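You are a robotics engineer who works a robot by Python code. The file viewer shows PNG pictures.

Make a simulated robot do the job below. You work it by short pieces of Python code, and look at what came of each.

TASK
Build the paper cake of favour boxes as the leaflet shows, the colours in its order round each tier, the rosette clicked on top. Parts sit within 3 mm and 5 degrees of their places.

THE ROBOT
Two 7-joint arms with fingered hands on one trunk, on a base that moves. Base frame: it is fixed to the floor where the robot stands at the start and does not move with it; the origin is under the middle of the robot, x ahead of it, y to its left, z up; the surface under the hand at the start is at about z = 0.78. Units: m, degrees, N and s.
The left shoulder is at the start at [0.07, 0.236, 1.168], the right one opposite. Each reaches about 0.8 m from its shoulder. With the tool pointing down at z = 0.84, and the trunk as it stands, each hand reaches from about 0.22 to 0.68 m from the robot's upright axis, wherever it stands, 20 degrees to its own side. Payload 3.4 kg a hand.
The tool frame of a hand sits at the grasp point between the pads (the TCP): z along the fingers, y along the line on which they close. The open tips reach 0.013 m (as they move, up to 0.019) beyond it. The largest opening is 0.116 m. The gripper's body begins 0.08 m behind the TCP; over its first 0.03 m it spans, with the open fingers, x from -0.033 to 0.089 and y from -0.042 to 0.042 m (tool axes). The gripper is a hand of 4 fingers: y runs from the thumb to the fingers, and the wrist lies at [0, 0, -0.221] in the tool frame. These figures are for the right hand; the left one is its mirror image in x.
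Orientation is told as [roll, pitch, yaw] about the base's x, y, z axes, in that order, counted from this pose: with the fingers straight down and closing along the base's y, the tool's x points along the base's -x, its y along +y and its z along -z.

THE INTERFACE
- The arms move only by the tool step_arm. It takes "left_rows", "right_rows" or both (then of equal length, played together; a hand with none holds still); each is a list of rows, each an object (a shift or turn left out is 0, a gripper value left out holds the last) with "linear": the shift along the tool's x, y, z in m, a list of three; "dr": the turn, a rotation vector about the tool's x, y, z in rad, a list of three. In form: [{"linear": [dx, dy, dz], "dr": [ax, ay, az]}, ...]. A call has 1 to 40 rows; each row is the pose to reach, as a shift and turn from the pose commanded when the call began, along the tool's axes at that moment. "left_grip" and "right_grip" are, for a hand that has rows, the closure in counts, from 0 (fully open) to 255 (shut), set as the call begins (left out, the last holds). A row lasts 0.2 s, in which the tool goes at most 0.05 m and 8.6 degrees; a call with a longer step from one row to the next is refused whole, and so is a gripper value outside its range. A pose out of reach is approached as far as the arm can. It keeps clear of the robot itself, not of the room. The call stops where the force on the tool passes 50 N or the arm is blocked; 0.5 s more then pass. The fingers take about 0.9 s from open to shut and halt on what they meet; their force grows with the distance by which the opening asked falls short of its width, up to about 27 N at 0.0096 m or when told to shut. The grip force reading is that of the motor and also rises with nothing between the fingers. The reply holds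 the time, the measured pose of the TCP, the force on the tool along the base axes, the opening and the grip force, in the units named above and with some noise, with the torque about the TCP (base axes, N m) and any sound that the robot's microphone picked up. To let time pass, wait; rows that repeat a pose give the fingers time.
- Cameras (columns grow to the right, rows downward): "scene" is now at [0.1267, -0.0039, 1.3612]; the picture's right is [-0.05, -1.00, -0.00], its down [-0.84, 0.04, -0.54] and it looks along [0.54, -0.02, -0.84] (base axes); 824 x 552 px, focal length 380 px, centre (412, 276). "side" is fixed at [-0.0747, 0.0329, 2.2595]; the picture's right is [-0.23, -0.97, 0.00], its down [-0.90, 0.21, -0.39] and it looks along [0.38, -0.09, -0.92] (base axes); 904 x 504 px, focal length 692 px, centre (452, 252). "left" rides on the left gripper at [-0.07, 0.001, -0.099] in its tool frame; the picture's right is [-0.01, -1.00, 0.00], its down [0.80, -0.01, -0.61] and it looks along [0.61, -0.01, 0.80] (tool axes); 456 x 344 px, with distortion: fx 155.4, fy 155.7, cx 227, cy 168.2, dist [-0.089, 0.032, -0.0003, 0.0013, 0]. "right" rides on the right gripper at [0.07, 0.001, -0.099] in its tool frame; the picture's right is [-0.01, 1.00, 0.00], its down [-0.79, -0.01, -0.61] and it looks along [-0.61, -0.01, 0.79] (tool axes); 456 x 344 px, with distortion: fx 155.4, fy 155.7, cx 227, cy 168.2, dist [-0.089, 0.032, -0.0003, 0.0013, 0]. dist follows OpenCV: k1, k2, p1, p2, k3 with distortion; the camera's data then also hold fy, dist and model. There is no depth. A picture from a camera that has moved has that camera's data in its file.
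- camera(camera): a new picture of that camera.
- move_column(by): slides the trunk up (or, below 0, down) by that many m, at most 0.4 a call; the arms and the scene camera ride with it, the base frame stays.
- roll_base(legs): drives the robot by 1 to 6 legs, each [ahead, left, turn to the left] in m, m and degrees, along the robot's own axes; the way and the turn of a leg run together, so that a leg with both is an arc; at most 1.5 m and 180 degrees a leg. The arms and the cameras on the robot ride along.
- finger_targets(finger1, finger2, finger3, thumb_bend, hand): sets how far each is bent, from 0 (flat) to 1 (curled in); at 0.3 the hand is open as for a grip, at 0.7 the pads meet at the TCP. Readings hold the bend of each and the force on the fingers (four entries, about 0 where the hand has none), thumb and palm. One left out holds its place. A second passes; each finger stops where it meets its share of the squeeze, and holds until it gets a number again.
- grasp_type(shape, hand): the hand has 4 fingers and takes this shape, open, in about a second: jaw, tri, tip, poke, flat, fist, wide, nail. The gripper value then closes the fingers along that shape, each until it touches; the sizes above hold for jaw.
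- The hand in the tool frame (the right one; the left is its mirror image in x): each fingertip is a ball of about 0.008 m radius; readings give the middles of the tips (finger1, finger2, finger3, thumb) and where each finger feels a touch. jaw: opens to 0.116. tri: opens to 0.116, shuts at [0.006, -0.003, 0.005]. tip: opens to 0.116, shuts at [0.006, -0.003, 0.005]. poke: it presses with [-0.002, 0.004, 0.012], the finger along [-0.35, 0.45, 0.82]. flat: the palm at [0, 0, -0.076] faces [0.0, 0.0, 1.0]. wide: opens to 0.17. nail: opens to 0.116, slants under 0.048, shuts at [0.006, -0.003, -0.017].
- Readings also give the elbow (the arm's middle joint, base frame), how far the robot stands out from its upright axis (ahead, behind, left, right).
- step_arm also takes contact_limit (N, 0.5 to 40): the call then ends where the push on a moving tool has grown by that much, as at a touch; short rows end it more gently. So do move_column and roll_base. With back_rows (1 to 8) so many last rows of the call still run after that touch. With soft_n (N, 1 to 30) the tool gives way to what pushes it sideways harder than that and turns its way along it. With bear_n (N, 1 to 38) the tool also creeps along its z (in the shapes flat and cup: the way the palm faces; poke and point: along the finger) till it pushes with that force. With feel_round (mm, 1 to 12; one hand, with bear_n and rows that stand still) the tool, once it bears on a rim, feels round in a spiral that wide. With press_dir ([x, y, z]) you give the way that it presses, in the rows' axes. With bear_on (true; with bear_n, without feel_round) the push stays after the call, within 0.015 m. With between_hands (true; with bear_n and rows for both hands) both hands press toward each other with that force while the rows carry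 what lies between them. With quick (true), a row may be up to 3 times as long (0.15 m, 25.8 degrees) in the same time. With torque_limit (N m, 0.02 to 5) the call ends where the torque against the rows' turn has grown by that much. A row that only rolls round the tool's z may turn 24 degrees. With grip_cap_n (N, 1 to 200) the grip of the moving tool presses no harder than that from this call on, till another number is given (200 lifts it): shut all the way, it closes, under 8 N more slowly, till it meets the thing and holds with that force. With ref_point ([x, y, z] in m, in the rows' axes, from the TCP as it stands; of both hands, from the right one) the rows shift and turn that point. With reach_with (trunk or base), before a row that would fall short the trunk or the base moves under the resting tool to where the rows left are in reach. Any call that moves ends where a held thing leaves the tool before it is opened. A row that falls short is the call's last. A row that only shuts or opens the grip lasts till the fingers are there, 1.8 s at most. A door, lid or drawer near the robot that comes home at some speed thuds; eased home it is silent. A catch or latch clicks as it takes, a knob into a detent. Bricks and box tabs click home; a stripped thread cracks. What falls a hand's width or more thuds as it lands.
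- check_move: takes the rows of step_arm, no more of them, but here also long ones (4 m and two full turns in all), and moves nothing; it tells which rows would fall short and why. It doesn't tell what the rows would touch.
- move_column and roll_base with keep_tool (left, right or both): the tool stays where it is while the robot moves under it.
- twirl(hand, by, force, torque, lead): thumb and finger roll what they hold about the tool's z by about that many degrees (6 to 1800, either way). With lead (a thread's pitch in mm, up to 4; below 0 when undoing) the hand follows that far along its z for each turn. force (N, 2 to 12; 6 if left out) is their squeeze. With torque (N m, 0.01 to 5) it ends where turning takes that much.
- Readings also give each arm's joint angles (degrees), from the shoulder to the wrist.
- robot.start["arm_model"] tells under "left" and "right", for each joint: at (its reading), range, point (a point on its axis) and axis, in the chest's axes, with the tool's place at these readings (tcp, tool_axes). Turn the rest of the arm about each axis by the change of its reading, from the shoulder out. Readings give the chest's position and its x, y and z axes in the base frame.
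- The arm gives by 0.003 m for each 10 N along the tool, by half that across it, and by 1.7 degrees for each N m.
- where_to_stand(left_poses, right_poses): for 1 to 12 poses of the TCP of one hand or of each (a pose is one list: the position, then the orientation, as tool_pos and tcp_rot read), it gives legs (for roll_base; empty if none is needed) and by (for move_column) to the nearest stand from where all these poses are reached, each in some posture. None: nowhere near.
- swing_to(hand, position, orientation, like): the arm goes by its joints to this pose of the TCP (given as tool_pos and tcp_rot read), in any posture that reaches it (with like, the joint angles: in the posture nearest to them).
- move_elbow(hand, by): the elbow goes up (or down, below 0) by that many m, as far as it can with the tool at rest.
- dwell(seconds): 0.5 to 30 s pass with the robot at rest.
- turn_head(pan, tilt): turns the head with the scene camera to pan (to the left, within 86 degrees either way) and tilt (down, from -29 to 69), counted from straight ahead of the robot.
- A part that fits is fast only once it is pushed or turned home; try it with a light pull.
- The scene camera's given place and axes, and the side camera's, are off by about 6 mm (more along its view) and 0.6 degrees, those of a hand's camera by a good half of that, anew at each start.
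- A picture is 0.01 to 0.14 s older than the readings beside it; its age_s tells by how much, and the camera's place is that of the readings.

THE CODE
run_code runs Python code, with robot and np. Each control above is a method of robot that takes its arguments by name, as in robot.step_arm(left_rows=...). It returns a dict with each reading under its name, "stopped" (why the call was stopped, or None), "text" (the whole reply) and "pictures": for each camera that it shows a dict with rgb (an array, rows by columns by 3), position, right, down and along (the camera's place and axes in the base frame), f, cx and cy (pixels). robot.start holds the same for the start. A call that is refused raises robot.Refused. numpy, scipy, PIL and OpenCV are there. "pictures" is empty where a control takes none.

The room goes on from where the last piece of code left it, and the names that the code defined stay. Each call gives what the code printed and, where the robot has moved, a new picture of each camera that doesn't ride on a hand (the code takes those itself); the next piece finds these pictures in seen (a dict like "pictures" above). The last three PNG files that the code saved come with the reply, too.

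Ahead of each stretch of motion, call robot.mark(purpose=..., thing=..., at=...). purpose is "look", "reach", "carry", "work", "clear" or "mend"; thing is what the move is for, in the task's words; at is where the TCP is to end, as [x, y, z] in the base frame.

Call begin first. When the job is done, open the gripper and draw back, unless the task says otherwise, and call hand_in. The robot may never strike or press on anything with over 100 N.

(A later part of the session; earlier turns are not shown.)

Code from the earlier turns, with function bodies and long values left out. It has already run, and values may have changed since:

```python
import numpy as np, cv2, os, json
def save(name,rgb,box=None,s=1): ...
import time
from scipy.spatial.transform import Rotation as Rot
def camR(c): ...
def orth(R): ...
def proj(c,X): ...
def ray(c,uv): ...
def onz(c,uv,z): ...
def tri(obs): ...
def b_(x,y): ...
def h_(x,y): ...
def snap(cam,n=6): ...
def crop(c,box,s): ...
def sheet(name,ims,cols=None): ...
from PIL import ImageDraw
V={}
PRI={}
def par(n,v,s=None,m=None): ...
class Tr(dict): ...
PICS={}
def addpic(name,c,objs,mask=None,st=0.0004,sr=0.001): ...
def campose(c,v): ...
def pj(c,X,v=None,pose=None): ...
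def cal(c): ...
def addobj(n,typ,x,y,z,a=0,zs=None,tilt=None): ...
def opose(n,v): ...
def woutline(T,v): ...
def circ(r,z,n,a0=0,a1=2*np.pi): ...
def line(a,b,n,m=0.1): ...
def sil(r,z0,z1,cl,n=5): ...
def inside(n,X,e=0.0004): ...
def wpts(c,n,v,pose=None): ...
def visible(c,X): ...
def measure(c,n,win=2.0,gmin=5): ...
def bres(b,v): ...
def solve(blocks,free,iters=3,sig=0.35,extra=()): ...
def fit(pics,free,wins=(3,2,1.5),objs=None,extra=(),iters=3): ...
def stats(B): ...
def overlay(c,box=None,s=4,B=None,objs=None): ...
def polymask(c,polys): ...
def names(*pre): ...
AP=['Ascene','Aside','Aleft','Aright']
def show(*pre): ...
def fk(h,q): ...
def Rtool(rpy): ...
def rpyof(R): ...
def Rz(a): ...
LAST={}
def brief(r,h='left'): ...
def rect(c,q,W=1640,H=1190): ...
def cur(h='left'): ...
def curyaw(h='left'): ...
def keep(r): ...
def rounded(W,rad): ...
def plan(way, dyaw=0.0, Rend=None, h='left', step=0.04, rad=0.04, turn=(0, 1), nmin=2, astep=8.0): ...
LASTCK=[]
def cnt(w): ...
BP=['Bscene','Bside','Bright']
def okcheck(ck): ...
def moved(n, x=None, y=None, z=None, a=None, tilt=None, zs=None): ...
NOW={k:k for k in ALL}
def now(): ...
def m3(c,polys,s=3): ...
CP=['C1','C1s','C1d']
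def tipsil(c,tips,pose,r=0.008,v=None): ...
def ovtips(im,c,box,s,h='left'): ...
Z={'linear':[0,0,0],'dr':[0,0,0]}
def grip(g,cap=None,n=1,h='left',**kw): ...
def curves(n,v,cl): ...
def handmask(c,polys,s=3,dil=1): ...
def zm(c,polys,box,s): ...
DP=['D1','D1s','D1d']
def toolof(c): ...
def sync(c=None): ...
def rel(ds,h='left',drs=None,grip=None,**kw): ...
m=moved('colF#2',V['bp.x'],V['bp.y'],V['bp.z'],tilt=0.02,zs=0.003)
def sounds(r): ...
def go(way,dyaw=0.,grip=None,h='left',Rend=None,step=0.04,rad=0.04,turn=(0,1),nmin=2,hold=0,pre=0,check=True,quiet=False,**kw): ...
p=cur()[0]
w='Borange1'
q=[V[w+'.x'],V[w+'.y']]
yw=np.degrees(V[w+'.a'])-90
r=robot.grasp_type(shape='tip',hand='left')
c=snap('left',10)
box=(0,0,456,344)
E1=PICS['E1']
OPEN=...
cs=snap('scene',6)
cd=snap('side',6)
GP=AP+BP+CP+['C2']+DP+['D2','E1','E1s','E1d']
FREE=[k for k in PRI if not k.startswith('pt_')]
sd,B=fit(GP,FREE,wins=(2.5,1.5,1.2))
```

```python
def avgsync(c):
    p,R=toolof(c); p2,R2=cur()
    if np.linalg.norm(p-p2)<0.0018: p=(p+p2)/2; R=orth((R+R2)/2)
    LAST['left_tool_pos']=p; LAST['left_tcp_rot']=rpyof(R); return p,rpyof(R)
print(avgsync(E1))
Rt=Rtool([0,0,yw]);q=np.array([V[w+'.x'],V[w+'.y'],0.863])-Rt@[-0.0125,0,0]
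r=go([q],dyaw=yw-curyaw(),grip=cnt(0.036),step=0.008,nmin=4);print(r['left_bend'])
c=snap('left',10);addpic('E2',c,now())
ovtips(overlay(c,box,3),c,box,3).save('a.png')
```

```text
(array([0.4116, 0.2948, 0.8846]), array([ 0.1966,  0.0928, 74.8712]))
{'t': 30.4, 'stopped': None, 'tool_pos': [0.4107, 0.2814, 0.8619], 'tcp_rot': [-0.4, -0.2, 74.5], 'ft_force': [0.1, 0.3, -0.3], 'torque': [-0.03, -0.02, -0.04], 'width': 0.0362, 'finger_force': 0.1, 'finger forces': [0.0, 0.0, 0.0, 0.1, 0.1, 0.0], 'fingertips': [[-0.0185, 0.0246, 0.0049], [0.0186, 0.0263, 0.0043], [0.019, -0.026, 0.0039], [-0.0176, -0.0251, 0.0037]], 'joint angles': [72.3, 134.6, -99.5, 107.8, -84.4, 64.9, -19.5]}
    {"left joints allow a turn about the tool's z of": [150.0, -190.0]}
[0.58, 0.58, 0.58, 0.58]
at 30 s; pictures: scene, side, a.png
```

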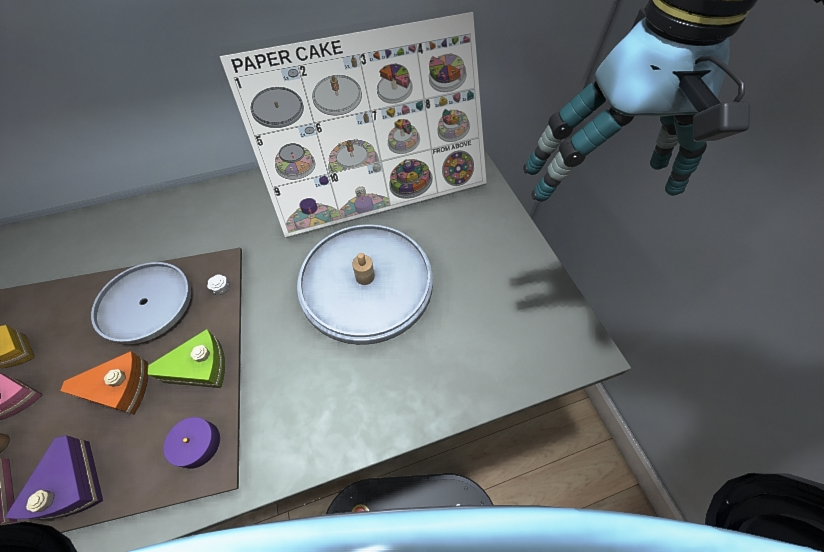

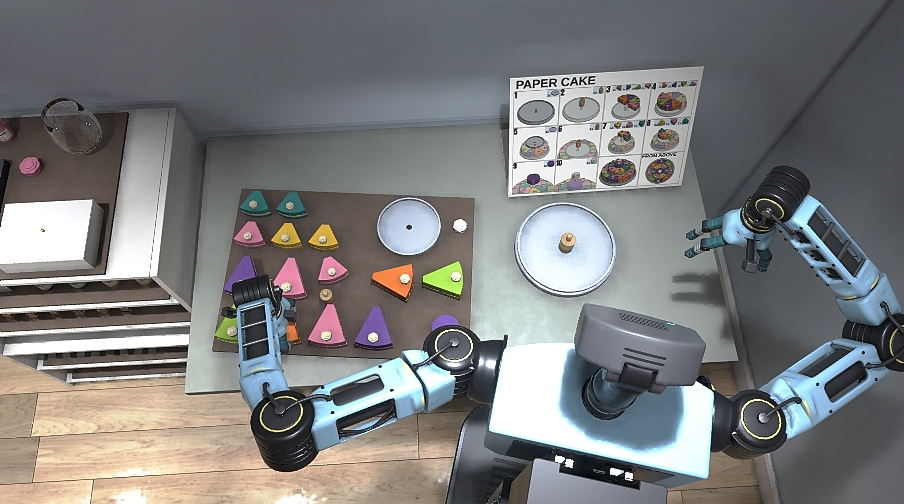

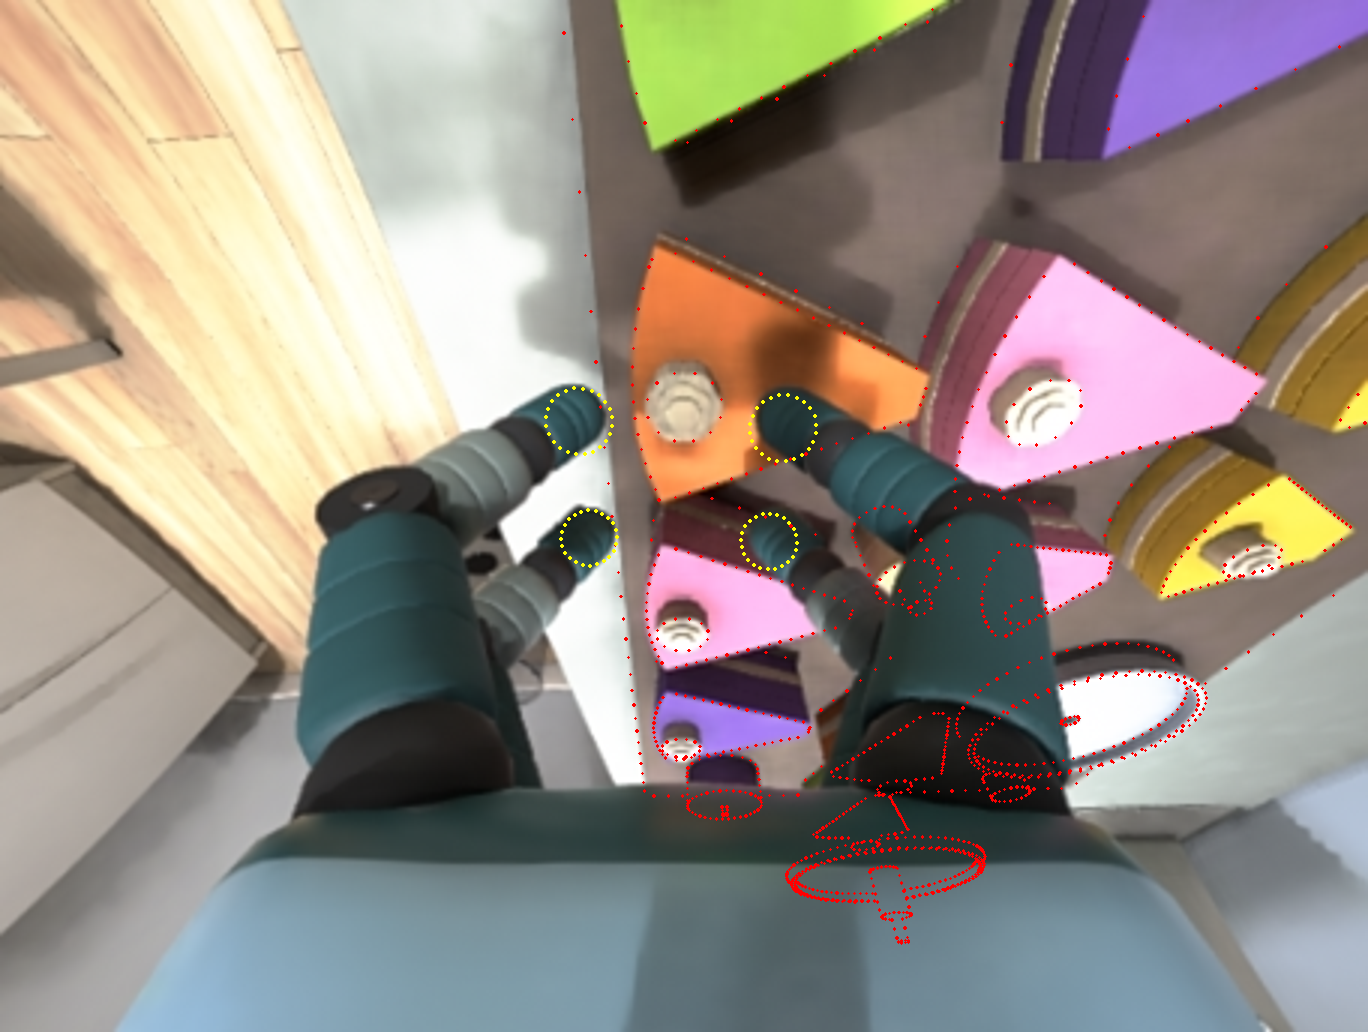

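```python
PRE36=[[(0,1032),(290,810),(300,600),(310,490),(350,462),(415,455),(520,405),(570,378),(615,395),(612,440),(555,465),(470,530),(480,590),(560,510),(615,500),(622,550),(520,670),(548,785),(815,785),(850,670),(738,555),(745,508),(790,505),(870,590),(890,545),(750,445),(750,385),(810,378),(950,470),(1035,500),(1080,800),(1300,1032)]]
E2=PICS['E2'];E2['mask']=handmask(E2,PRE36)
sd,B=fit(['E2'],names('E2'),wins=(2,1.5));show('E2');print(stats(B))
PIN=np.array([-0.019,0,0.0045])
def vsync(c):
    # tool pose from the picture, as registered on the known parts
    p,R=toolof(c); n=c['name']; dp=np.array([V[f'{n}.pt{a}'] for a in 'xyz']); dR=cv2.Rodrigues(np.array([V[f'{n}.pr{a}'] for a in 'xyz']))[0]
    p=c['position']+dp+dR@(p-c['position']); R=dR@R
    LAST['left_tool_pos']=p; LAST['left_tcp_rot']=rpyof(R); return p,R
print(LAST['left_tool_pos'],LAST['left_tcp_rot']);p,R=vsync(E2);print(p,rpyof(R))
lid=V['mat.z']+V['B.h']; Rt=Rtool([0,0,yw]); q=np.array([V[w+'.x'],V[w+'.y'],lid+0.008])-Rt@PIN; d=q-p; dr=Rot.from_matrix(Rt@R.T).as_rotvec(); print(q,d,np.degrees(dr))
ds=[[d[0]*0.7,d[1]*0.7,-0.003],[d[0],d[1],-0.007],[d[0],d[1],-0.012],[d[0],d[1],d[2]+0.004]]+[[d[0],d[1],d[2]+0.004-0.001*k] for k in range(1,8)]
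r=rel(ds,drs=[dr*0.7]+[dr]*(len(ds)-1),contact_limit=2.0)
print(r.get('left_touch'))
c=snap('left',10);addpic('E3',c,now(),mask=handmask(c,PRE36))
sd,B=fit(['E3'],names('E3'),wins=(2,1.5));show('E3');print(stats(B));print(vsync(c)[0],lid)
bx=(140,60,340,210);LAST['left_fingertips']=r['left_fingertips'];ovtips(overlay(c,bx,6,B),c,bx,6).save('a.png')
```

```text
{'E2.ptx': (0.1, 0.1), 'E2.prx': (-1.2, 0.4), 'E2.pty': (0.2, 0.1), 'E2.pry': (-0.9, 0.4), 'E2.ptz': (-0.3, 0.1), 'E2.prz': (-0.4, 0.3)}
{'E2': (330, 0.24)}
[0.4107, 0.2814, 0.8619] [-0.4, -0.2, 74.5]
[0.413  0.2825 0.8623] [-0.306  -0.2565 74.368 ]
[0.4106 0.2762 0.8419] [-0.0023 -0.0063 -0.0204] [-0.165   0.3636  0.1276]
{'t': 32.9, 'stopped': "stopped in row 10 (left hand): the force on the tool changed by as much as was asked; the commanded pose now lies on the row's line, as far along as the tool got", 'tool_pos': [0.4081, 0.2738, 0.8439], 'tcp_rot': [-0.1, 0.4, 74.4], 'ft_force': [0.2, 0.4, -0.4], 'torque': [0.0, 0.0, -0.01], 'width': 0.0353, 'finger_force': 0.1, 'finger forces': [0.0, 0.0, 0.0, 0.1, 0.0, 0.0], 'fingertips': [[-0.0192, 0.0256, 0.0046], [0.0195, 0.0265, 0.0052], [0.0191, -0.0265, 0.0044], [-0.0194, -0.0257, 0.0057]], 'joint angles': [72.0, 133.5, -102.7, 108.2, -85.2, 61.7, -18.4]}
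    {"left joints allow a turn about the tool's z of": [150.0, -190.0], 'stopped in row 10 (left hand)': "the force on the tool changed by as much as was asked; the commanded pose now lies on the row's line, as far along as the tool got"}
None
{'E3.ptx': (-0.1, 0.1), 'E3.prx': (0.3, 0.4), 'E3.pty': (0.6, 0.1), 'E3.pry': (-1.8, 0.4), 'E3.ptz': (-0.5, 0.1), 'E3.prz': (-2.2, 0.3)}
{'E3': (301, 0.33)}
[0.4096 0.2757 0.8435] 0.8294298390086183
at 33 s; pictures: scene, side, a.png
```

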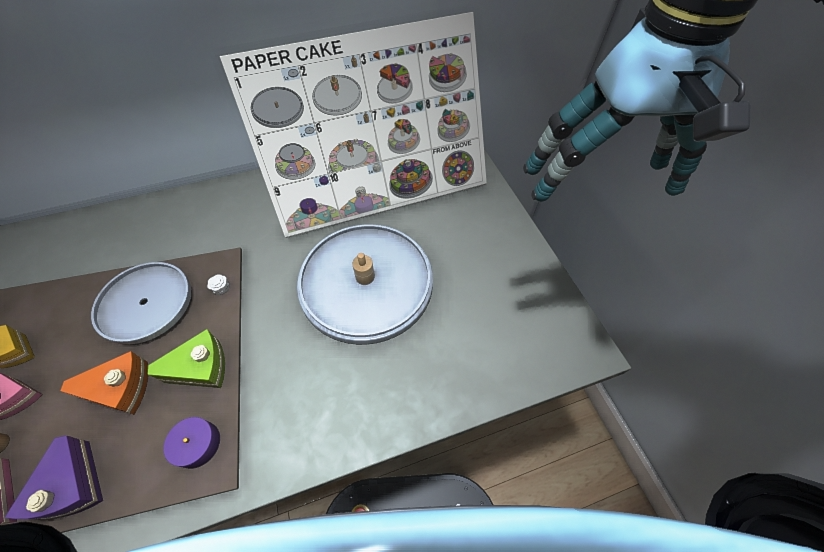

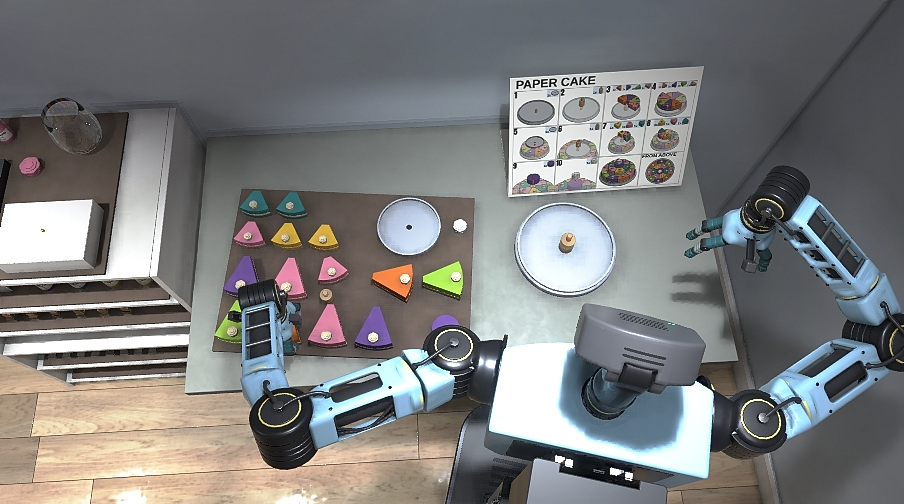

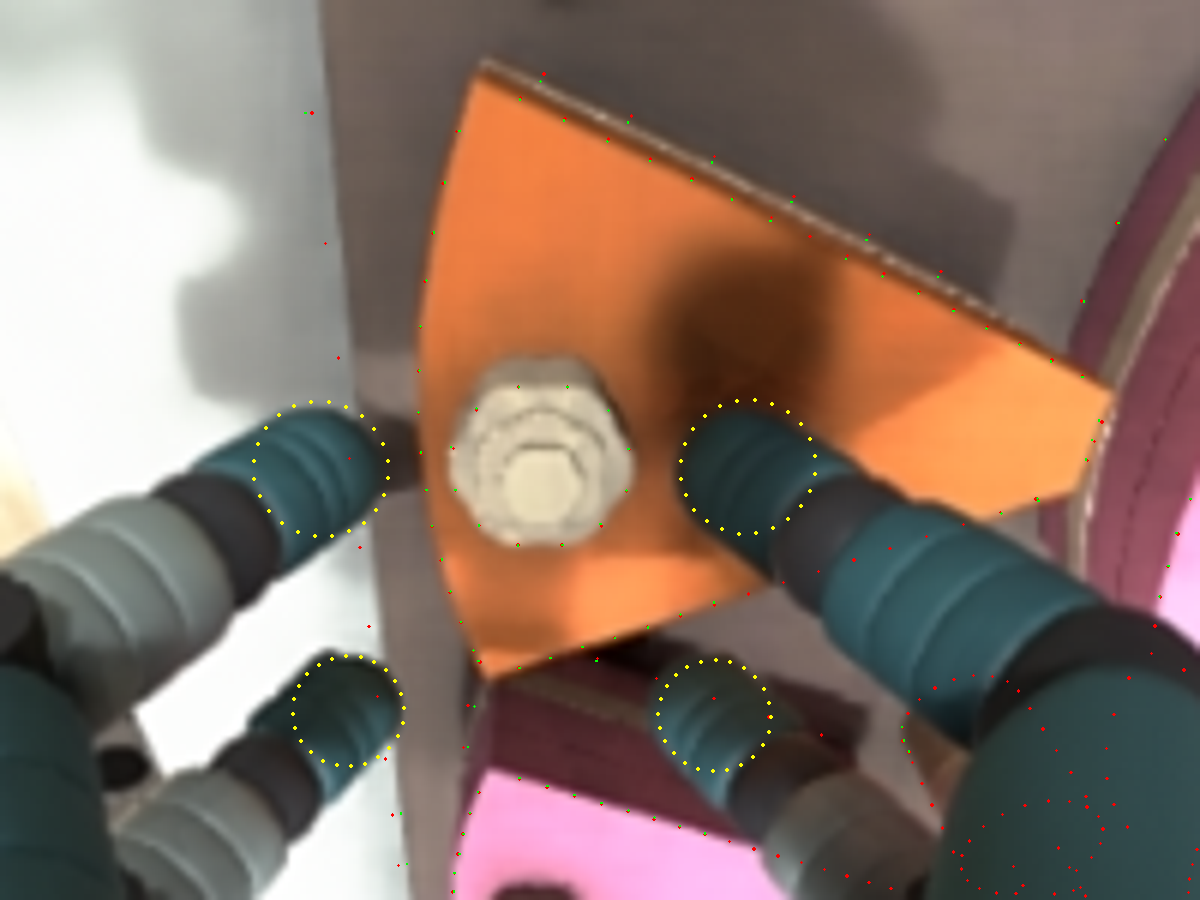

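```python
print(toolof(E2)[0],toolof(PICS['E3'])[0])
robot.mark(purpose='carry',thing='first orange wedge to the lower tier',at=[0.56,-0.30,0.852])
r=rel([[0.0008,0,-0.001]]+[[0.0008,0,-0.001]]*5,grip=255,grip_cap_n=8)
print(r.get('left_touch'),r['left_bend'])
c=snap('left',10);print(toolof(c)[0])
addpic('E4',c,now())
ovtips(overlay(c,bx,6),c,bx,6).save('a.png')
```

```text
[0.4128 0.2824 0.8625] [0.4097 0.2751 0.844 ]
{'t': 34.7, 'stopped': None, 'tool_pos': [0.4082, 0.275, 0.844], 'tcp_rot': [-0.1, 0.4, 74.3], 'ft_force': [-0.4, -0.6, 2.0], 'torque': [0.05, -0.06, 0.01], 'width': 0.0122, 'finger_force': 7.8, 'finger forces': [2.4, 0.0, 0.1, 0.1, 3.3, 0.0], 'fingertips': [[-0.0184, 0.0177, 0.0055], [0.0193, 0.0072, 0.0039], [0.0197, -0.0056, 0.0037], [-0.0193, -0.0163, 0.0045]], 'joint angles': [72.0, 133.1, -102.7, 107.8, -85.1, 61.7, -18.5]}
    {"left joints allow a turn about the tool's z of": [150.0, -190.0]}
[[-0.0204, 0.0122, 0.0053], None, None, [-0.02, -0.0147, 0.0102]] [0.63, 0.71, 0.71, 0.64]
[0.4113 0.2737 0.8434]
at 35 s; pictures: scene, side, a.png
```

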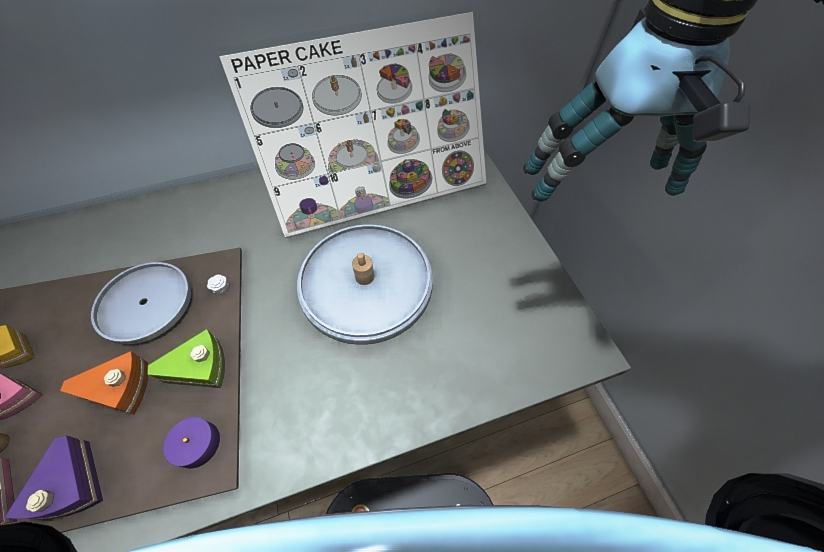

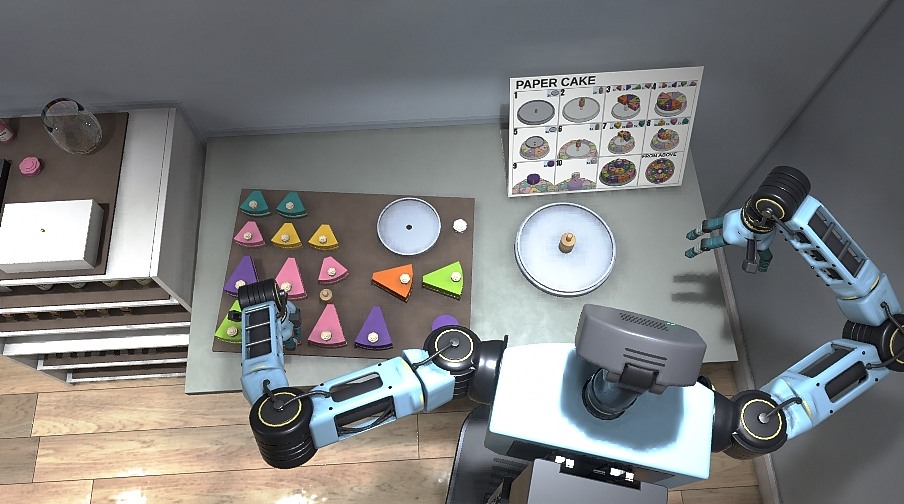

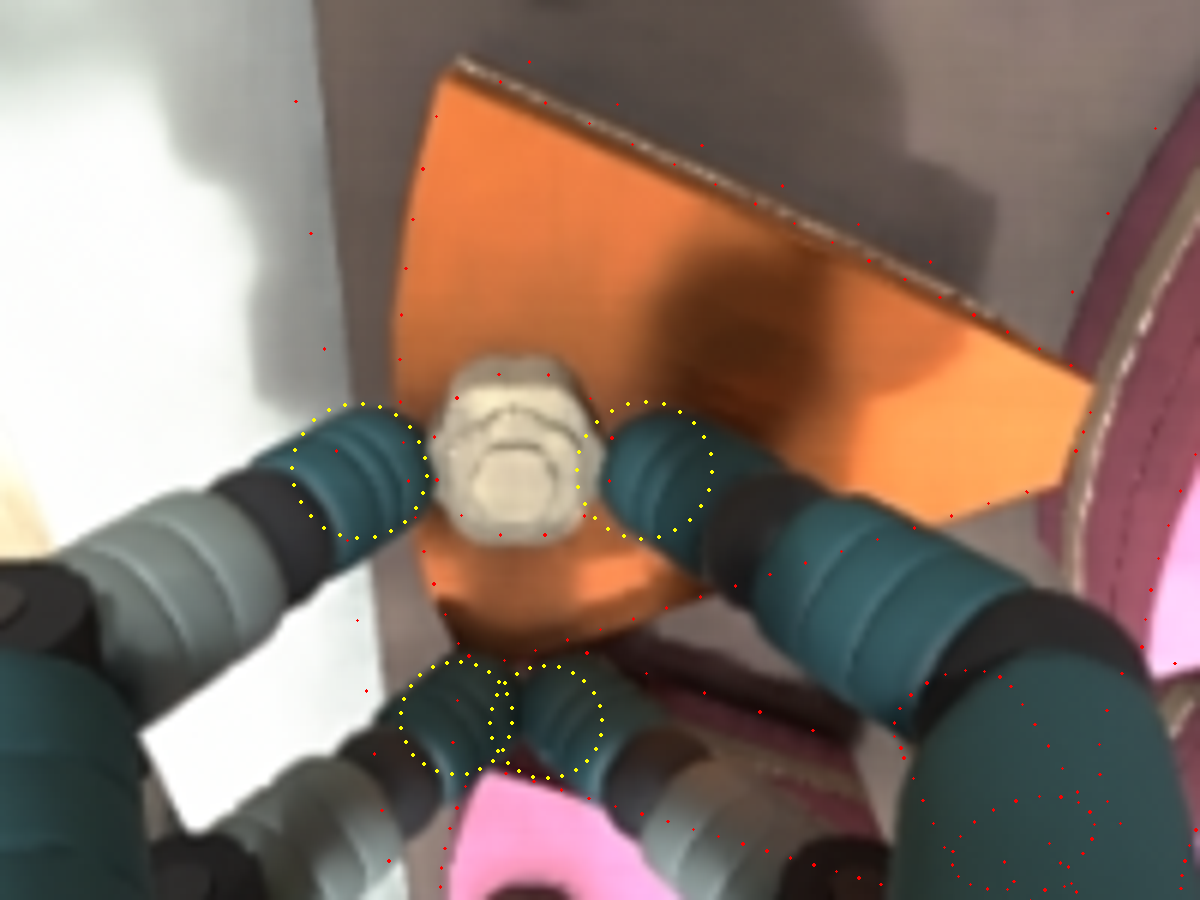

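```python
def cktips(lin,dr,h='left'):
    ck=robot.check_move(**{h+'_rows':[{'linear':list(map(float,lin)),'dr':list(map(float,dr))}]})
    k=[k for k in ck if 'fingertips at the last pose' in k]
    return np.array(ck[k[0]]) if k else ck['text']
t0=time.time()
print(cktips([0,0,0],[0,0,0]));print(cktips([1.5,0,0],[0,0,0]));print(cktips([0,0,0],[0,0,3.14159]));print(time.time()-t0)
print(robot.check_move(left_rows=[{'linear':[1.5,0,0],'dr':[0,0,0]}])['text'])
```

```text
[[0.397 0.298 0.838]
 [0.398 0.259 0.839]
 [0.41  0.255 0.839]
 [0.43  0.289 0.839]]
[[-0.002 -1.148  0.843]
 [-0.001 -1.187  0.844]
 [ 0.011 -1.191  0.844]
 [ 0.031 -1.157  0.844]]
[[0.422 0.252 0.838]
 [0.421 0.292 0.839]
 [0.409 0.295 0.839]
 [0.389 0.261 0.839]]
2.2697155475616455
left hand would fall short: row 1 (row 1: joint 4 at its end (1 is at the shoulder); short by 1.32 m and 0.0 degrees; no clear posture reaches the last pose from here; with reach_with the robot looks for a place from which the rows are in reach)
left fingertips at the last pose, as now bent (base frame): [[-0.002, -1.148, 0.843], [-0.001, -1.187, 0.844], [0.011, -1.191, 0.844], [0.031, -1.157, 0.844]]
at 35 s; pictures: scene, side
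```

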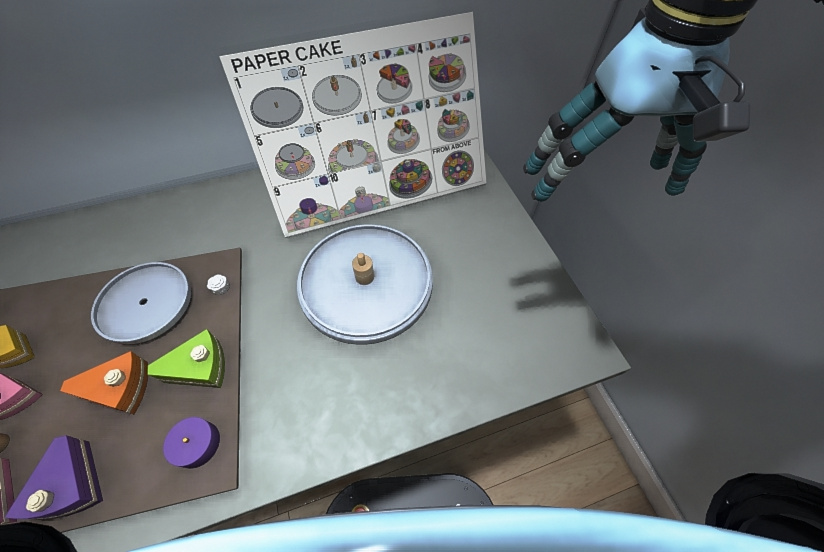

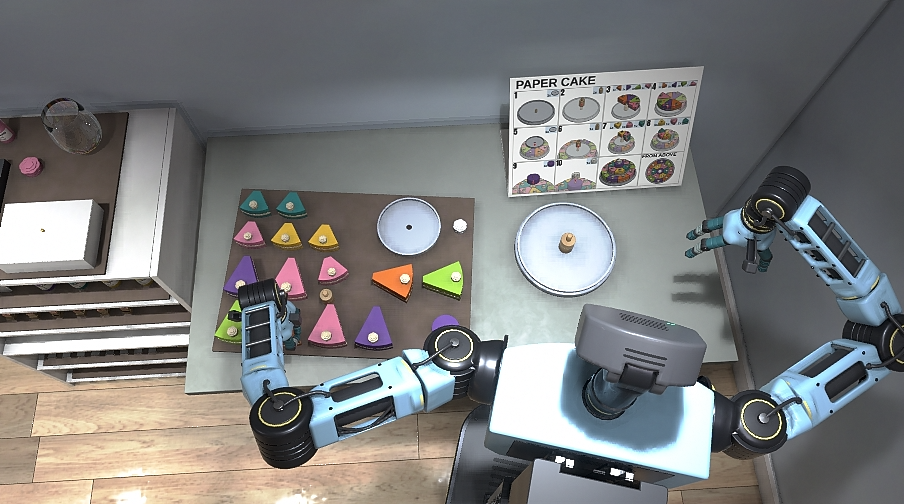

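```python
CMD={}
def getcmd(h='left'):
    a=cktips([0,0,0],[0,0,0],h);b=cktips([0,0,0],[0,0,np.pi-1e-5],h);x=cktips([2,0,0],[0,0,0],h);y=cktips([0,2,0],[0,0,0],h)
    ex=(x-a).mean(0)/2;ey=(y-a).mean(0)/2;R=orth(np.array([ex,ey,np.cross(ex,ey)]).T)
    p=(a+b).mean(0)/2-R[:,2]*np.mean(np.array(LAST[h+'_fingertips'])[:,2])
    CMD[h]=(p,R); return p,rpyof(R)
print(getcmd())
def cur(h='left'): return CMD[h]
def curyaw(h='left'): return rpyof(CMD[h][1])[2]
def meas(h='left'): return np.array(LAST[h+'_tool_pos'],float),Rtool(LAST[h+'_tcp_rot'])
def send(rows,h='left',grip=None,check=False,quiet=False,**kw):
    if check:
        ck=robot.check_move(**{h+'_rows':rows})
        if not okcheck(ck): print('CHECK',ck['text']); raise RuntimeError('rows fall short')
    a={h+'_rows':rows}
    if grip is not None: a[h+'_grip']=int(grip)
    r=robot.step_arm(**a,**kw); keep(r); LAST['touch']=r.get(h+'_touch')
    if r['stopped'] or any(k in kw for k in('bear_n','soft_n','reach_with')): getcmd(h)
    else:
        p,R=CMD[h]; CMD[h]=(p+R@np.array(rows[-1]['linear']),R@Rot.from_rotvec(rows[-1]['dr']).as_matrix())
    if not quiet: short(r,h)
    return r
KNOWN={'t','stopped','pictures','text','trunk travel left (down, up)','robot x, y, heading','stands out','chest position','chest axes','head pan, tilt'}
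def short(r,h='left'):
    print('t',r['t'],'pos',r[h+'_tool_pos'],'cmd',CMD[h][0],'rot',r[h+'_tcp_rot'],'F',r[h+'_ft_force'],'w',r[h+'_width'],'ff',r[h+'_finger forces'],'q',r[h+'_joint angles'],'STOP '+r['stopped'][:90] if r['stopped'] else '')
    ex={k:v for k,v in r.items() if not k.startswith(('left_','right_','left joints','stopped')) and k not in KNOWN}
    if ex: print('   !!',ex)
def go(way,dyaw=0.,grip=None,h='left',Rend=None,step=0.04,rad=0.04,turn=(0,1),nmin=2,hold=0,pre=0,check=True,tail=(),**kw):
    rows=plan(way,dyaw,Rend,h,step,rad,turn,nmin); rows=[Z]*pre+rows+[rows[-1]]*hold
    return send(rows,h,grip,check,**kw)
def rel(ds,h='left',drs=None,grip=None,**kw):
    R=cur(h)[1]; rows=[{'linear':[float(x) for x in R.T@np.array(d,float)],'dr':[float(x) for x in (R.T@np.array(drs[i],float) if drs is not None else [0,0,0])]} for i,d in enumerate(ds)]
    return send(rows,h,grip,**kw)
def vtool(c):
    p,R=toolof(c); n=c['name']; dp=np.array([V[f'{n}.pt{a}'] for a in 'xyz']); dR=cv2.Rodrigues(np.array([V[f'{n}.pr{a}'] for a in 'xyz']))[0]
    return c['position']+dp+dR@(p-c['position']),dR@R
def ovtips(im,c,box,s,h='left'):
    d=ImageDraw.Draw(im)
    for u in (pj(c,tipsil(c,LAST[h+'_fingertips'],vtool(c)))-box[:2])*s: d.ellipse([u[0]-1.5,u[1]-1.5,u[0]+1.5,u[1]+1.5],fill=(255,255,0))
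    return im
SHUT=[[(0,1032),(290,810),(315,620),(340,480),(400,452),(470,448),(540,405),(590,378),(640,390),(640,435),(580,460),(485,545),(490,590),(590,520),(650,500),(720,500),(780,535),(850,590),(860,540),(770,460),(715,430),(718,390),(760,378),(850,425),(930,470),(1000,490),(1075,770),(1300,1032),(810,785),(805,660),(690,570),(640,590),(560,665),(560,785),(810,785),(1300,1032)]]
def mk(polys):
    m=np.zeros((344,456),np.uint8)
    for p in polys: cv2.fillPoly(m,[np.array([(x/3,y/3) for x,y in p],np.int32)],1)
    return cv2.dilate(m,np.ones((3,3),np.uint8)).astype(bool)
MSHUT=mk([[(0,1032),(290,810),(315,620),(340,480),(400,452),(470,448),(540,405),(590,378),(640,390),(640,435),(580,460),(485,545),(490,590),(590,520),(650,500),(720,500),(780,535),(850,590),(860,540),(770,460),(715,430),(718,390),(760,378),(850,425),(930,470),(1000,490),(1075,770),(1300,1032)]])&~mk([[(575,770),(575,675),(650,600),(690,585),(795,670),(795,770)]])
MPRE=mk(PRE36)
for k in list(PRI):
    if k.endswith(('.ptx','.pty','.ptz')): PRI[k]=(0,0.001)
    if k.endswith(('.prx','.pry','.prz')): PRI[k]=(0,0.002)
_addpic=addpic
def addpic(name,c,objs,mask=None,st=0.001,sr=0.002): return _addpic(name,c,objs,mask,st,sr)
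E4=PICS['E4'];E4['mask']=MSHUT; m=moved('Borange1'); E4['objs']=now()
sd,B=fit(['E4'],names('E4',m),wins=(4,2,1.5));show('E4',m,'Borange1');print(stats(B))
def inhand(c,m):
    p,R=vtool(c);q,Q=opose(m,V); return R.T@(q-p),R.T@Q
HAND=inhand(E4,m);print(vtool(E4)[0],HAND[0],rpyof(HAND[1]))
overlay(E4,None,3,B).save('a.png')
```

```text
Traceback (most recent call last):
  File "code28", line 8, in <module>
    print(getcmd())
          ~~~~~~^^
  File "code28", line 4, in getcmd
    a=cktips([0,0,0],[0,0,0],h);b=cktips([0,0,0],[0,0,np.pi-1e-5],h);x=cktips([2,0,0],[0,0,0],h);y=cktips([0,2,0],[0,0,0],h)
                                                                       ~~~~~~^^^^^^^^^^^^^^^^^^^
  File "code27", line 3, in cktips
    ck=robot.check_move(**{h+'_rows':[{'linear':list(map(float,lin)),'dr':list(map(float,dr))}]})
Refused: 2.0 is not a number from -1.5 to 1.5
at 35 s; pictures: scene, side
```

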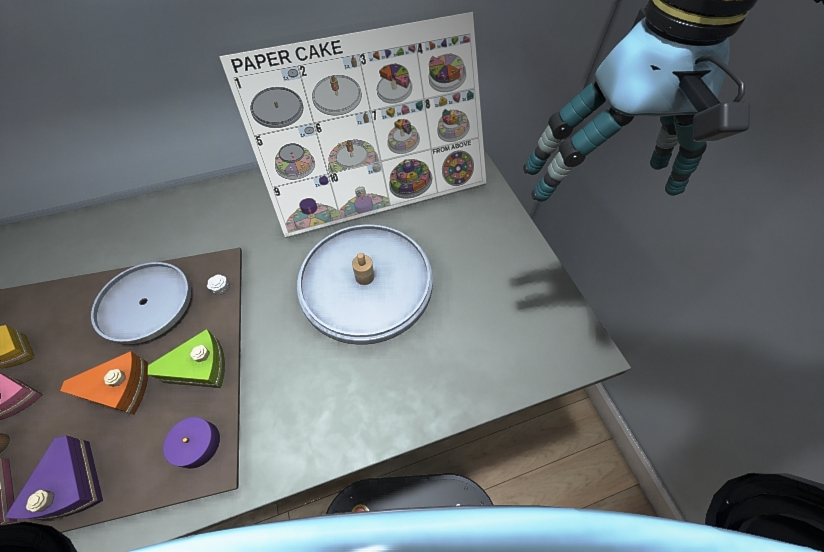

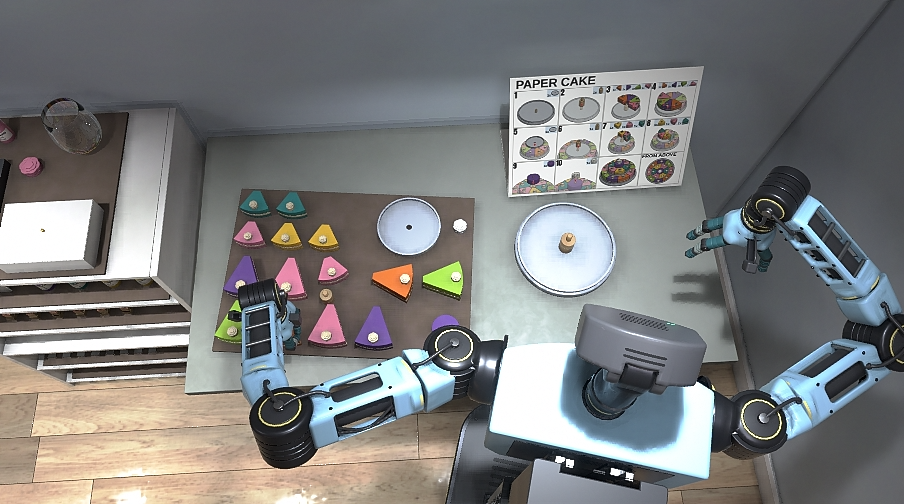

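```python
CMD={}
def getcmd(h='left'):
    a=cktips([0,0,0],[0,0,0],h);b=cktips([0,0,0],[0,0,3.14159],h);x=cktips([1.5,0,0],[0,0,0],h);y=cktips([0,1.5,0],[0,0,0],h)
    ex=(x-a).mean(0)/1.5;ey=(y-a).mean(0)/1.5;R=orth(np.array([ex,ey,np.cross(ex,ey)]).T)
    p=(a+b).mean(0)/2-R[:,2]*np.mean(np.array(LAST[h+'_fingertips'])[:,2])
    CMD[h]=(p,R); return p,rpyof(R)
print(getcmd())
def cur(h='left'): return CMD[h]
def curyaw(h='left'): return rpyof(CMD[h][1])[2]
def meas(h='left'): return np.array(LAST[h+'_tool_pos'],float),Rtool(LAST[h+'_tcp_rot'])
def send(rows,h='left',grip=None,check=False,quiet=False,**kw):
    if check:
        ck=robot.check_move(**{h+'_rows':rows})
        if not okcheck(ck): print('CHECK',ck['text']); raise RuntimeError('rows fall short')
    a={h+'_rows':rows}
    if grip is not None: a[h+'_grip']=int(grip)
    r=robot.step_arm(**a,**kw); keep(r); LAST['touch']=r.get(h+'_touch')
    if r['stopped'] or any(k in kw for k in('bear_n','soft_n','reach_with')): getcmd(h)
    else:
        p,R=CMD[h]; CMD[h]=(p+R@np.array(rows[-1]['linear']),R@Rot.from_rotvec(rows[-1]['dr']).as_matrix())
    if not quiet: short(r,h)
    return r
KNOWN={'t','stopped','pictures','text','trunk travel left (down, up)','robot x, y, heading','stands out','chest position','chest axes','head pan, tilt'}
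def short(r,h='left'):
    print('t',r['t'],'pos',r[h+'_tool_pos'],'cmd',CMD[h][0],'rot',r[h+'_tcp_rot'],'F',r[h+'_ft_force'],'w',r[h+'_width'],'ff',r[h+'_finger forces'],'q',r[h+'_joint angles'],'STOP '+r['stopped'][:90] if r['stopped'] else '')
    ex={k:v for k,v in r.items() if not k.startswith(('left_','right_','left joints','stopped')) and k not in KNOWN}
    if ex: print('   !!',ex)
def go(way,dyaw=0.,grip=None,h='left',Rend=None,step=0.04,rad=0.04,turn=(0,1),nmin=2,hold=0,pre=0,check=True,**kw):
    rows=plan(way,dyaw,Rend,h,step,rad,turn,nmin); rows=[Z]*pre+rows+[rows[-1]]*hold
    return send(rows,h,grip,check,**kw)
def rel(ds,h='left',drs=None,grip=None,**kw):
    R=cur(h)[1]; rows=[{'linear':[float(x) for x in R.T@np.array(d,float)],'dr':[float(x) for x in (R.T@np.array(drs[i],float) if drs is not None else [0,0,0])]} for i,d in enumerate(ds)]
    return send(rows,h,grip,**kw)
def vtool(c):
    p,R=toolof(c); n=c['name']; dp=np.array([V[f'{n}.pt{a}'] for a in 'xyz']); dR=cv2.Rodrigues(np.array([V[f'{n}.pr{a}'] for a in 'xyz']))[0]
    return c['position']+dp+dR@(p-c['position']),dR@R
def ovtips(im,c,box,s,h='left'):
    d=ImageDraw.Draw(im)
    for u in (pj(c,tipsil(c,LAST[h+'_fingertips'],vtool(c)))-box[:2])*s: d.ellipse([u[0]-1.5,u[1]-1.5,u[0]+1.5,u[1]+1.5],fill=(255,255,0))
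    return im
def mk(polys):
    m=np.zeros((344,456),np.uint8)
    for p in polys: cv2.fillPoly(m,[np.array([(x/3,y/3) for x,y in p],np.int32)],1)
    return cv2.dilate(m,np.ones((3,3),np.uint8)).astype(bool)
MSHUT=mk([[(0,1032),(290,810),(315,620),(340,480),(400,452),(470,448),(540,405),(590,378),(640,390),(640,435),(580,460),(485,545),(490,590),(590,520),(650,500),(720,500),(780,535),(850,590),(860,540),(770,460),(715,430),(718,390),(760,378),(850,425),(930,470),(1000,490),(1075,770),(1300,1032)]])&~mk([[(575,770),(575,675),(650,600),(690,585),(795,670),(795,770)]])
MPRE=mk(PRE36)
for k in list(PRI):
    if k.endswith(('.ptx','.pty','.ptz')): PRI[k]=(0,0.001)
    if k.endswith(('.prx','.pry','.prz')): PRI[k]=(0,0.002)
_addpic=addpic
def addpic(name,c,objs,mask=None,st=0.001,sr=0.002): return _addpic(name,c,objs,mask,st,sr)
E4=PICS['E4'];E4['mask']=MSHUT; m=moved('Borange1'); E4['objs']=now()
sd,B=fit(['E4'],names('E4',m),wins=(4,2,1.5));show('E4',m,'Borange1');print(stats(B))
def inhand(c,m):
    p,R=vtool(c);q,Q=opose(m,V); return R.T@(q-p),R.T@Q
HAND=inhand(E4,m);print(vtool(E4)[0],HAND[0],rpyof(HAND[1]))
overlay(E4,None,3,B).save('a.png')
```

```text
(array([0.4095, 0.2751, 0.8431]), array([-0.0382,  0.191 , 74.5786]))
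{'Borange1.x': (415.7, 0.0), 'Borange1.y': (294.5, 0.0), 'Borange1.a': (2871.4, 0.0), 'E4.ptx': (-0.9, 0.1), 'E4.prx': (0.5, 0.5), 'E4.pty': (1.6, 0.1), 'E4.pry': (-0.3, 0.5), 'E4.ptz': (-0.2, 0.1), 'E4.prz': (-2.2, 0.4), 'Borange1#1.x': (414.0, 0.1), 'Borange1#1.y': (296.3, 0.1), 'Borange1#1.a': (2858.6, 2.4)}
{'E4': (275, 0.32)}
[0.4104 0.2754 0.8431] [-0.0214  0.0023  0.0552] [  0.3295  -0.1661 -89.4719]
at 35 s; pictures: scene, side, a.png
```

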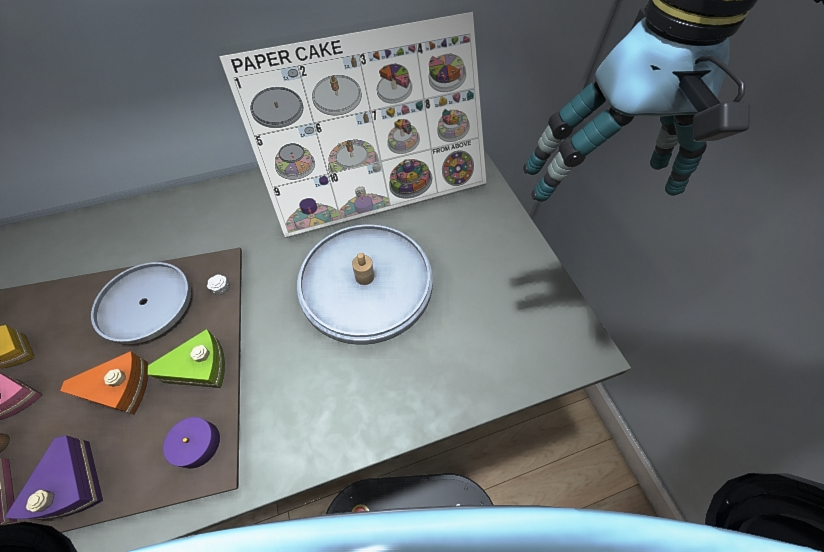

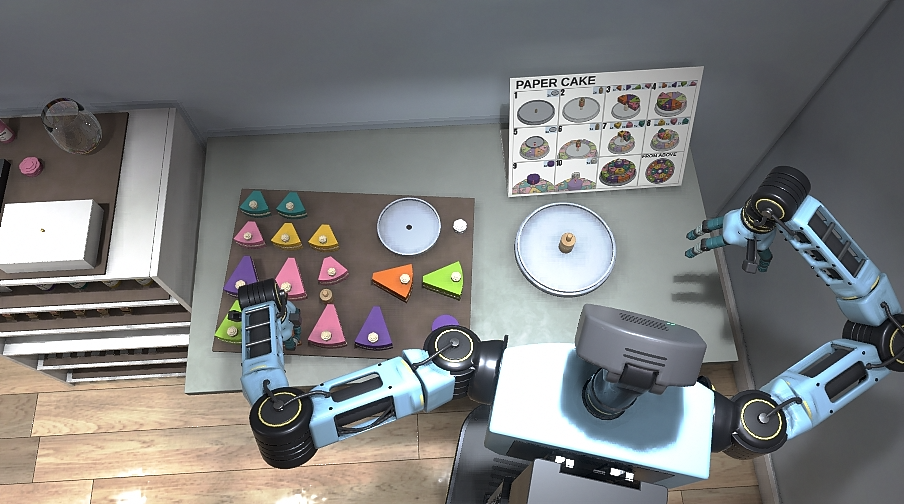

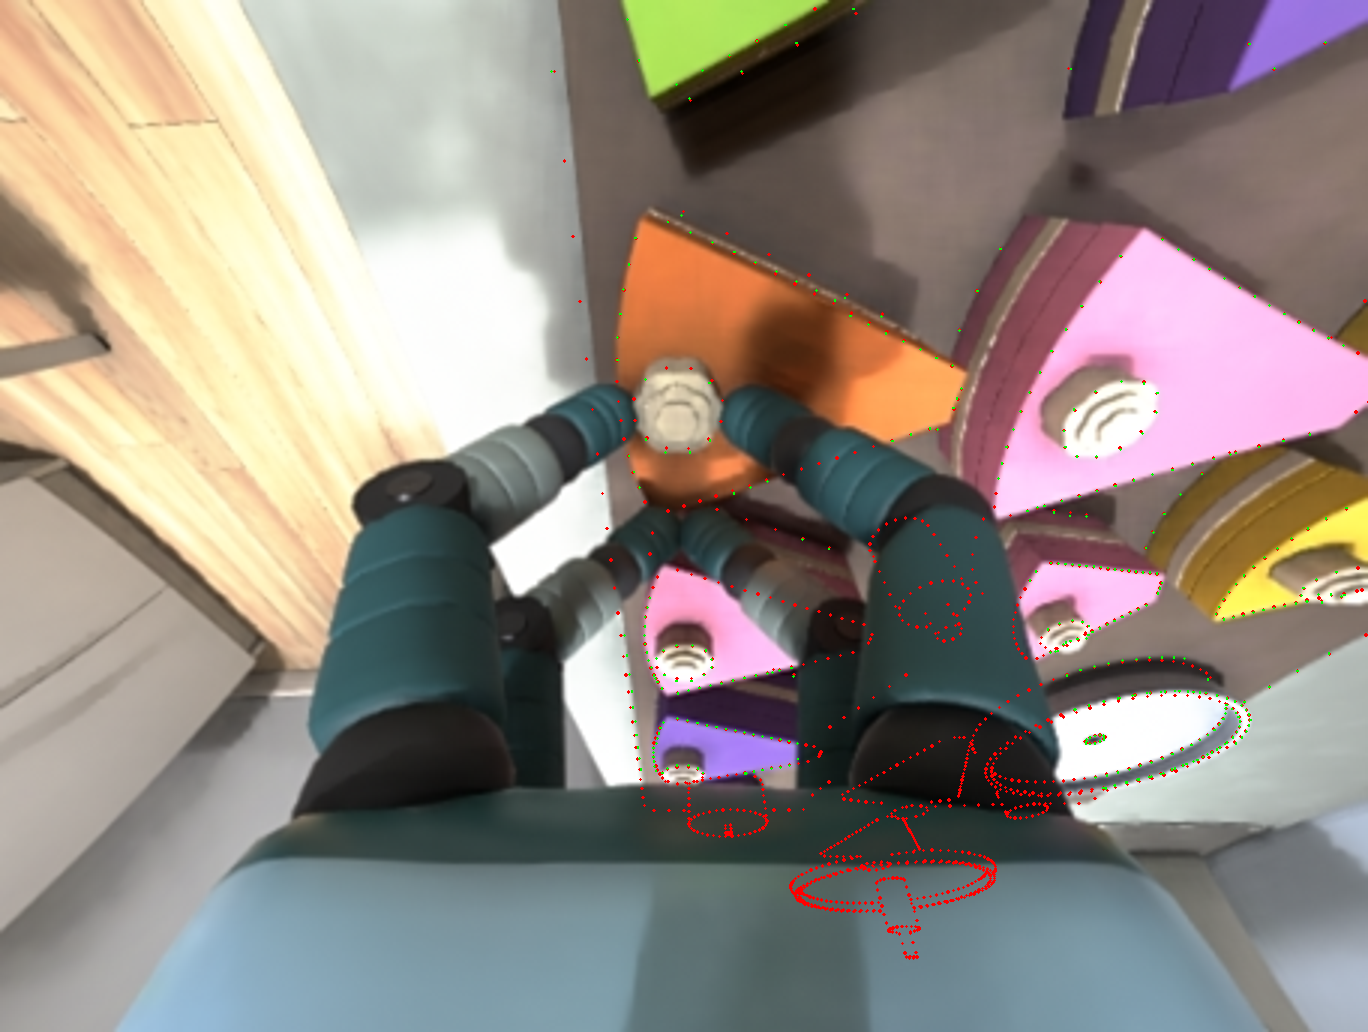

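```python
r=rel([[0,0,0.002],[0,0,0.007],[0,0,0.014],[0,0,0.02]],grip_cap_n=13,grip=255);print(LAST['touch'],r['left_fingertips'])
def held(name,base,c,tilt=0.05):
    addpic(name,c,[],mask=MSHUT); p,R=toolof(c); q=p+R@HAND[0]; Q=R@HAND[1]
    m=moved(NOW[base],q[0],q[1],q[2],np.arctan2(Q[1,0],Q[0,0]),tilt=tilt,zs=0.003); c['objs']=now(); return m
c=snap('left',10);m=held('E5','Borange1',c)
sd,B=fit(['E5'],names('E5',m),wins=(5,3,2,1.5));show('E5',m);print(stats(B))
HAND=inhand(c,m);print(vtool(c)[0],HAND[0],rpyof(HAND[1]))
ovtips(overlay(c,bx,6,B),c,bx,6).save('a.png')
```

```text
t 36.1 pos [0.4093, 0.2748, 0.8632] cmd [0.4095 0.2751 0.8631] rot [-0.1, 0.4, 74.4] F [0.5, 0.2, -0.3] w 0.0132 ff [4.3, 0.0, 0.0, 0.0, 4.3, 0.1] q [71.1, 134.8, -99.2, 109.0, -83.7, 64.3, -18.8] 
[[-0.0204, 0.0118, 0.0045], None, None, [-0.0197, -0.01, 0.0036]] [[-0.0185, 0.0174, 0.004], [0.0193, 0.005, 0.0045], [0.0197, -0.0056, 0.0037], [-0.0193, -0.0163, 0.0045]]
{'E5.ptx': (0.1, 0.1), 'E5.prx': (-0.2, 0.5), 'E5.pty': (0.4, 0.1), 'E5.pry': (-1.2, 0.5), 'E5.ptz': (-0.6, 0.1), 'E5.prz': (0.5, 0.4), 'Borange1#2.x': (413.3, 0.3), 'Borange1#2.y': (295.2, 0.5), 'Borange1#2.a': (2881.9, 2.5), 'Borange1#2.z': (806.7, 0.5), 'Borange1#2.tx': (-4.1, 11.1), 'Borange1#2.ty': (26.2, 6.9)}
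{'E5': (304, 0.24)}
[0.4108 0.2757 0.8621] [-0.0197  0.003   0.0553] [ -0.2794  -1.5954 -90.7373]
at 36 s; pictures: scene, side, a.png
```

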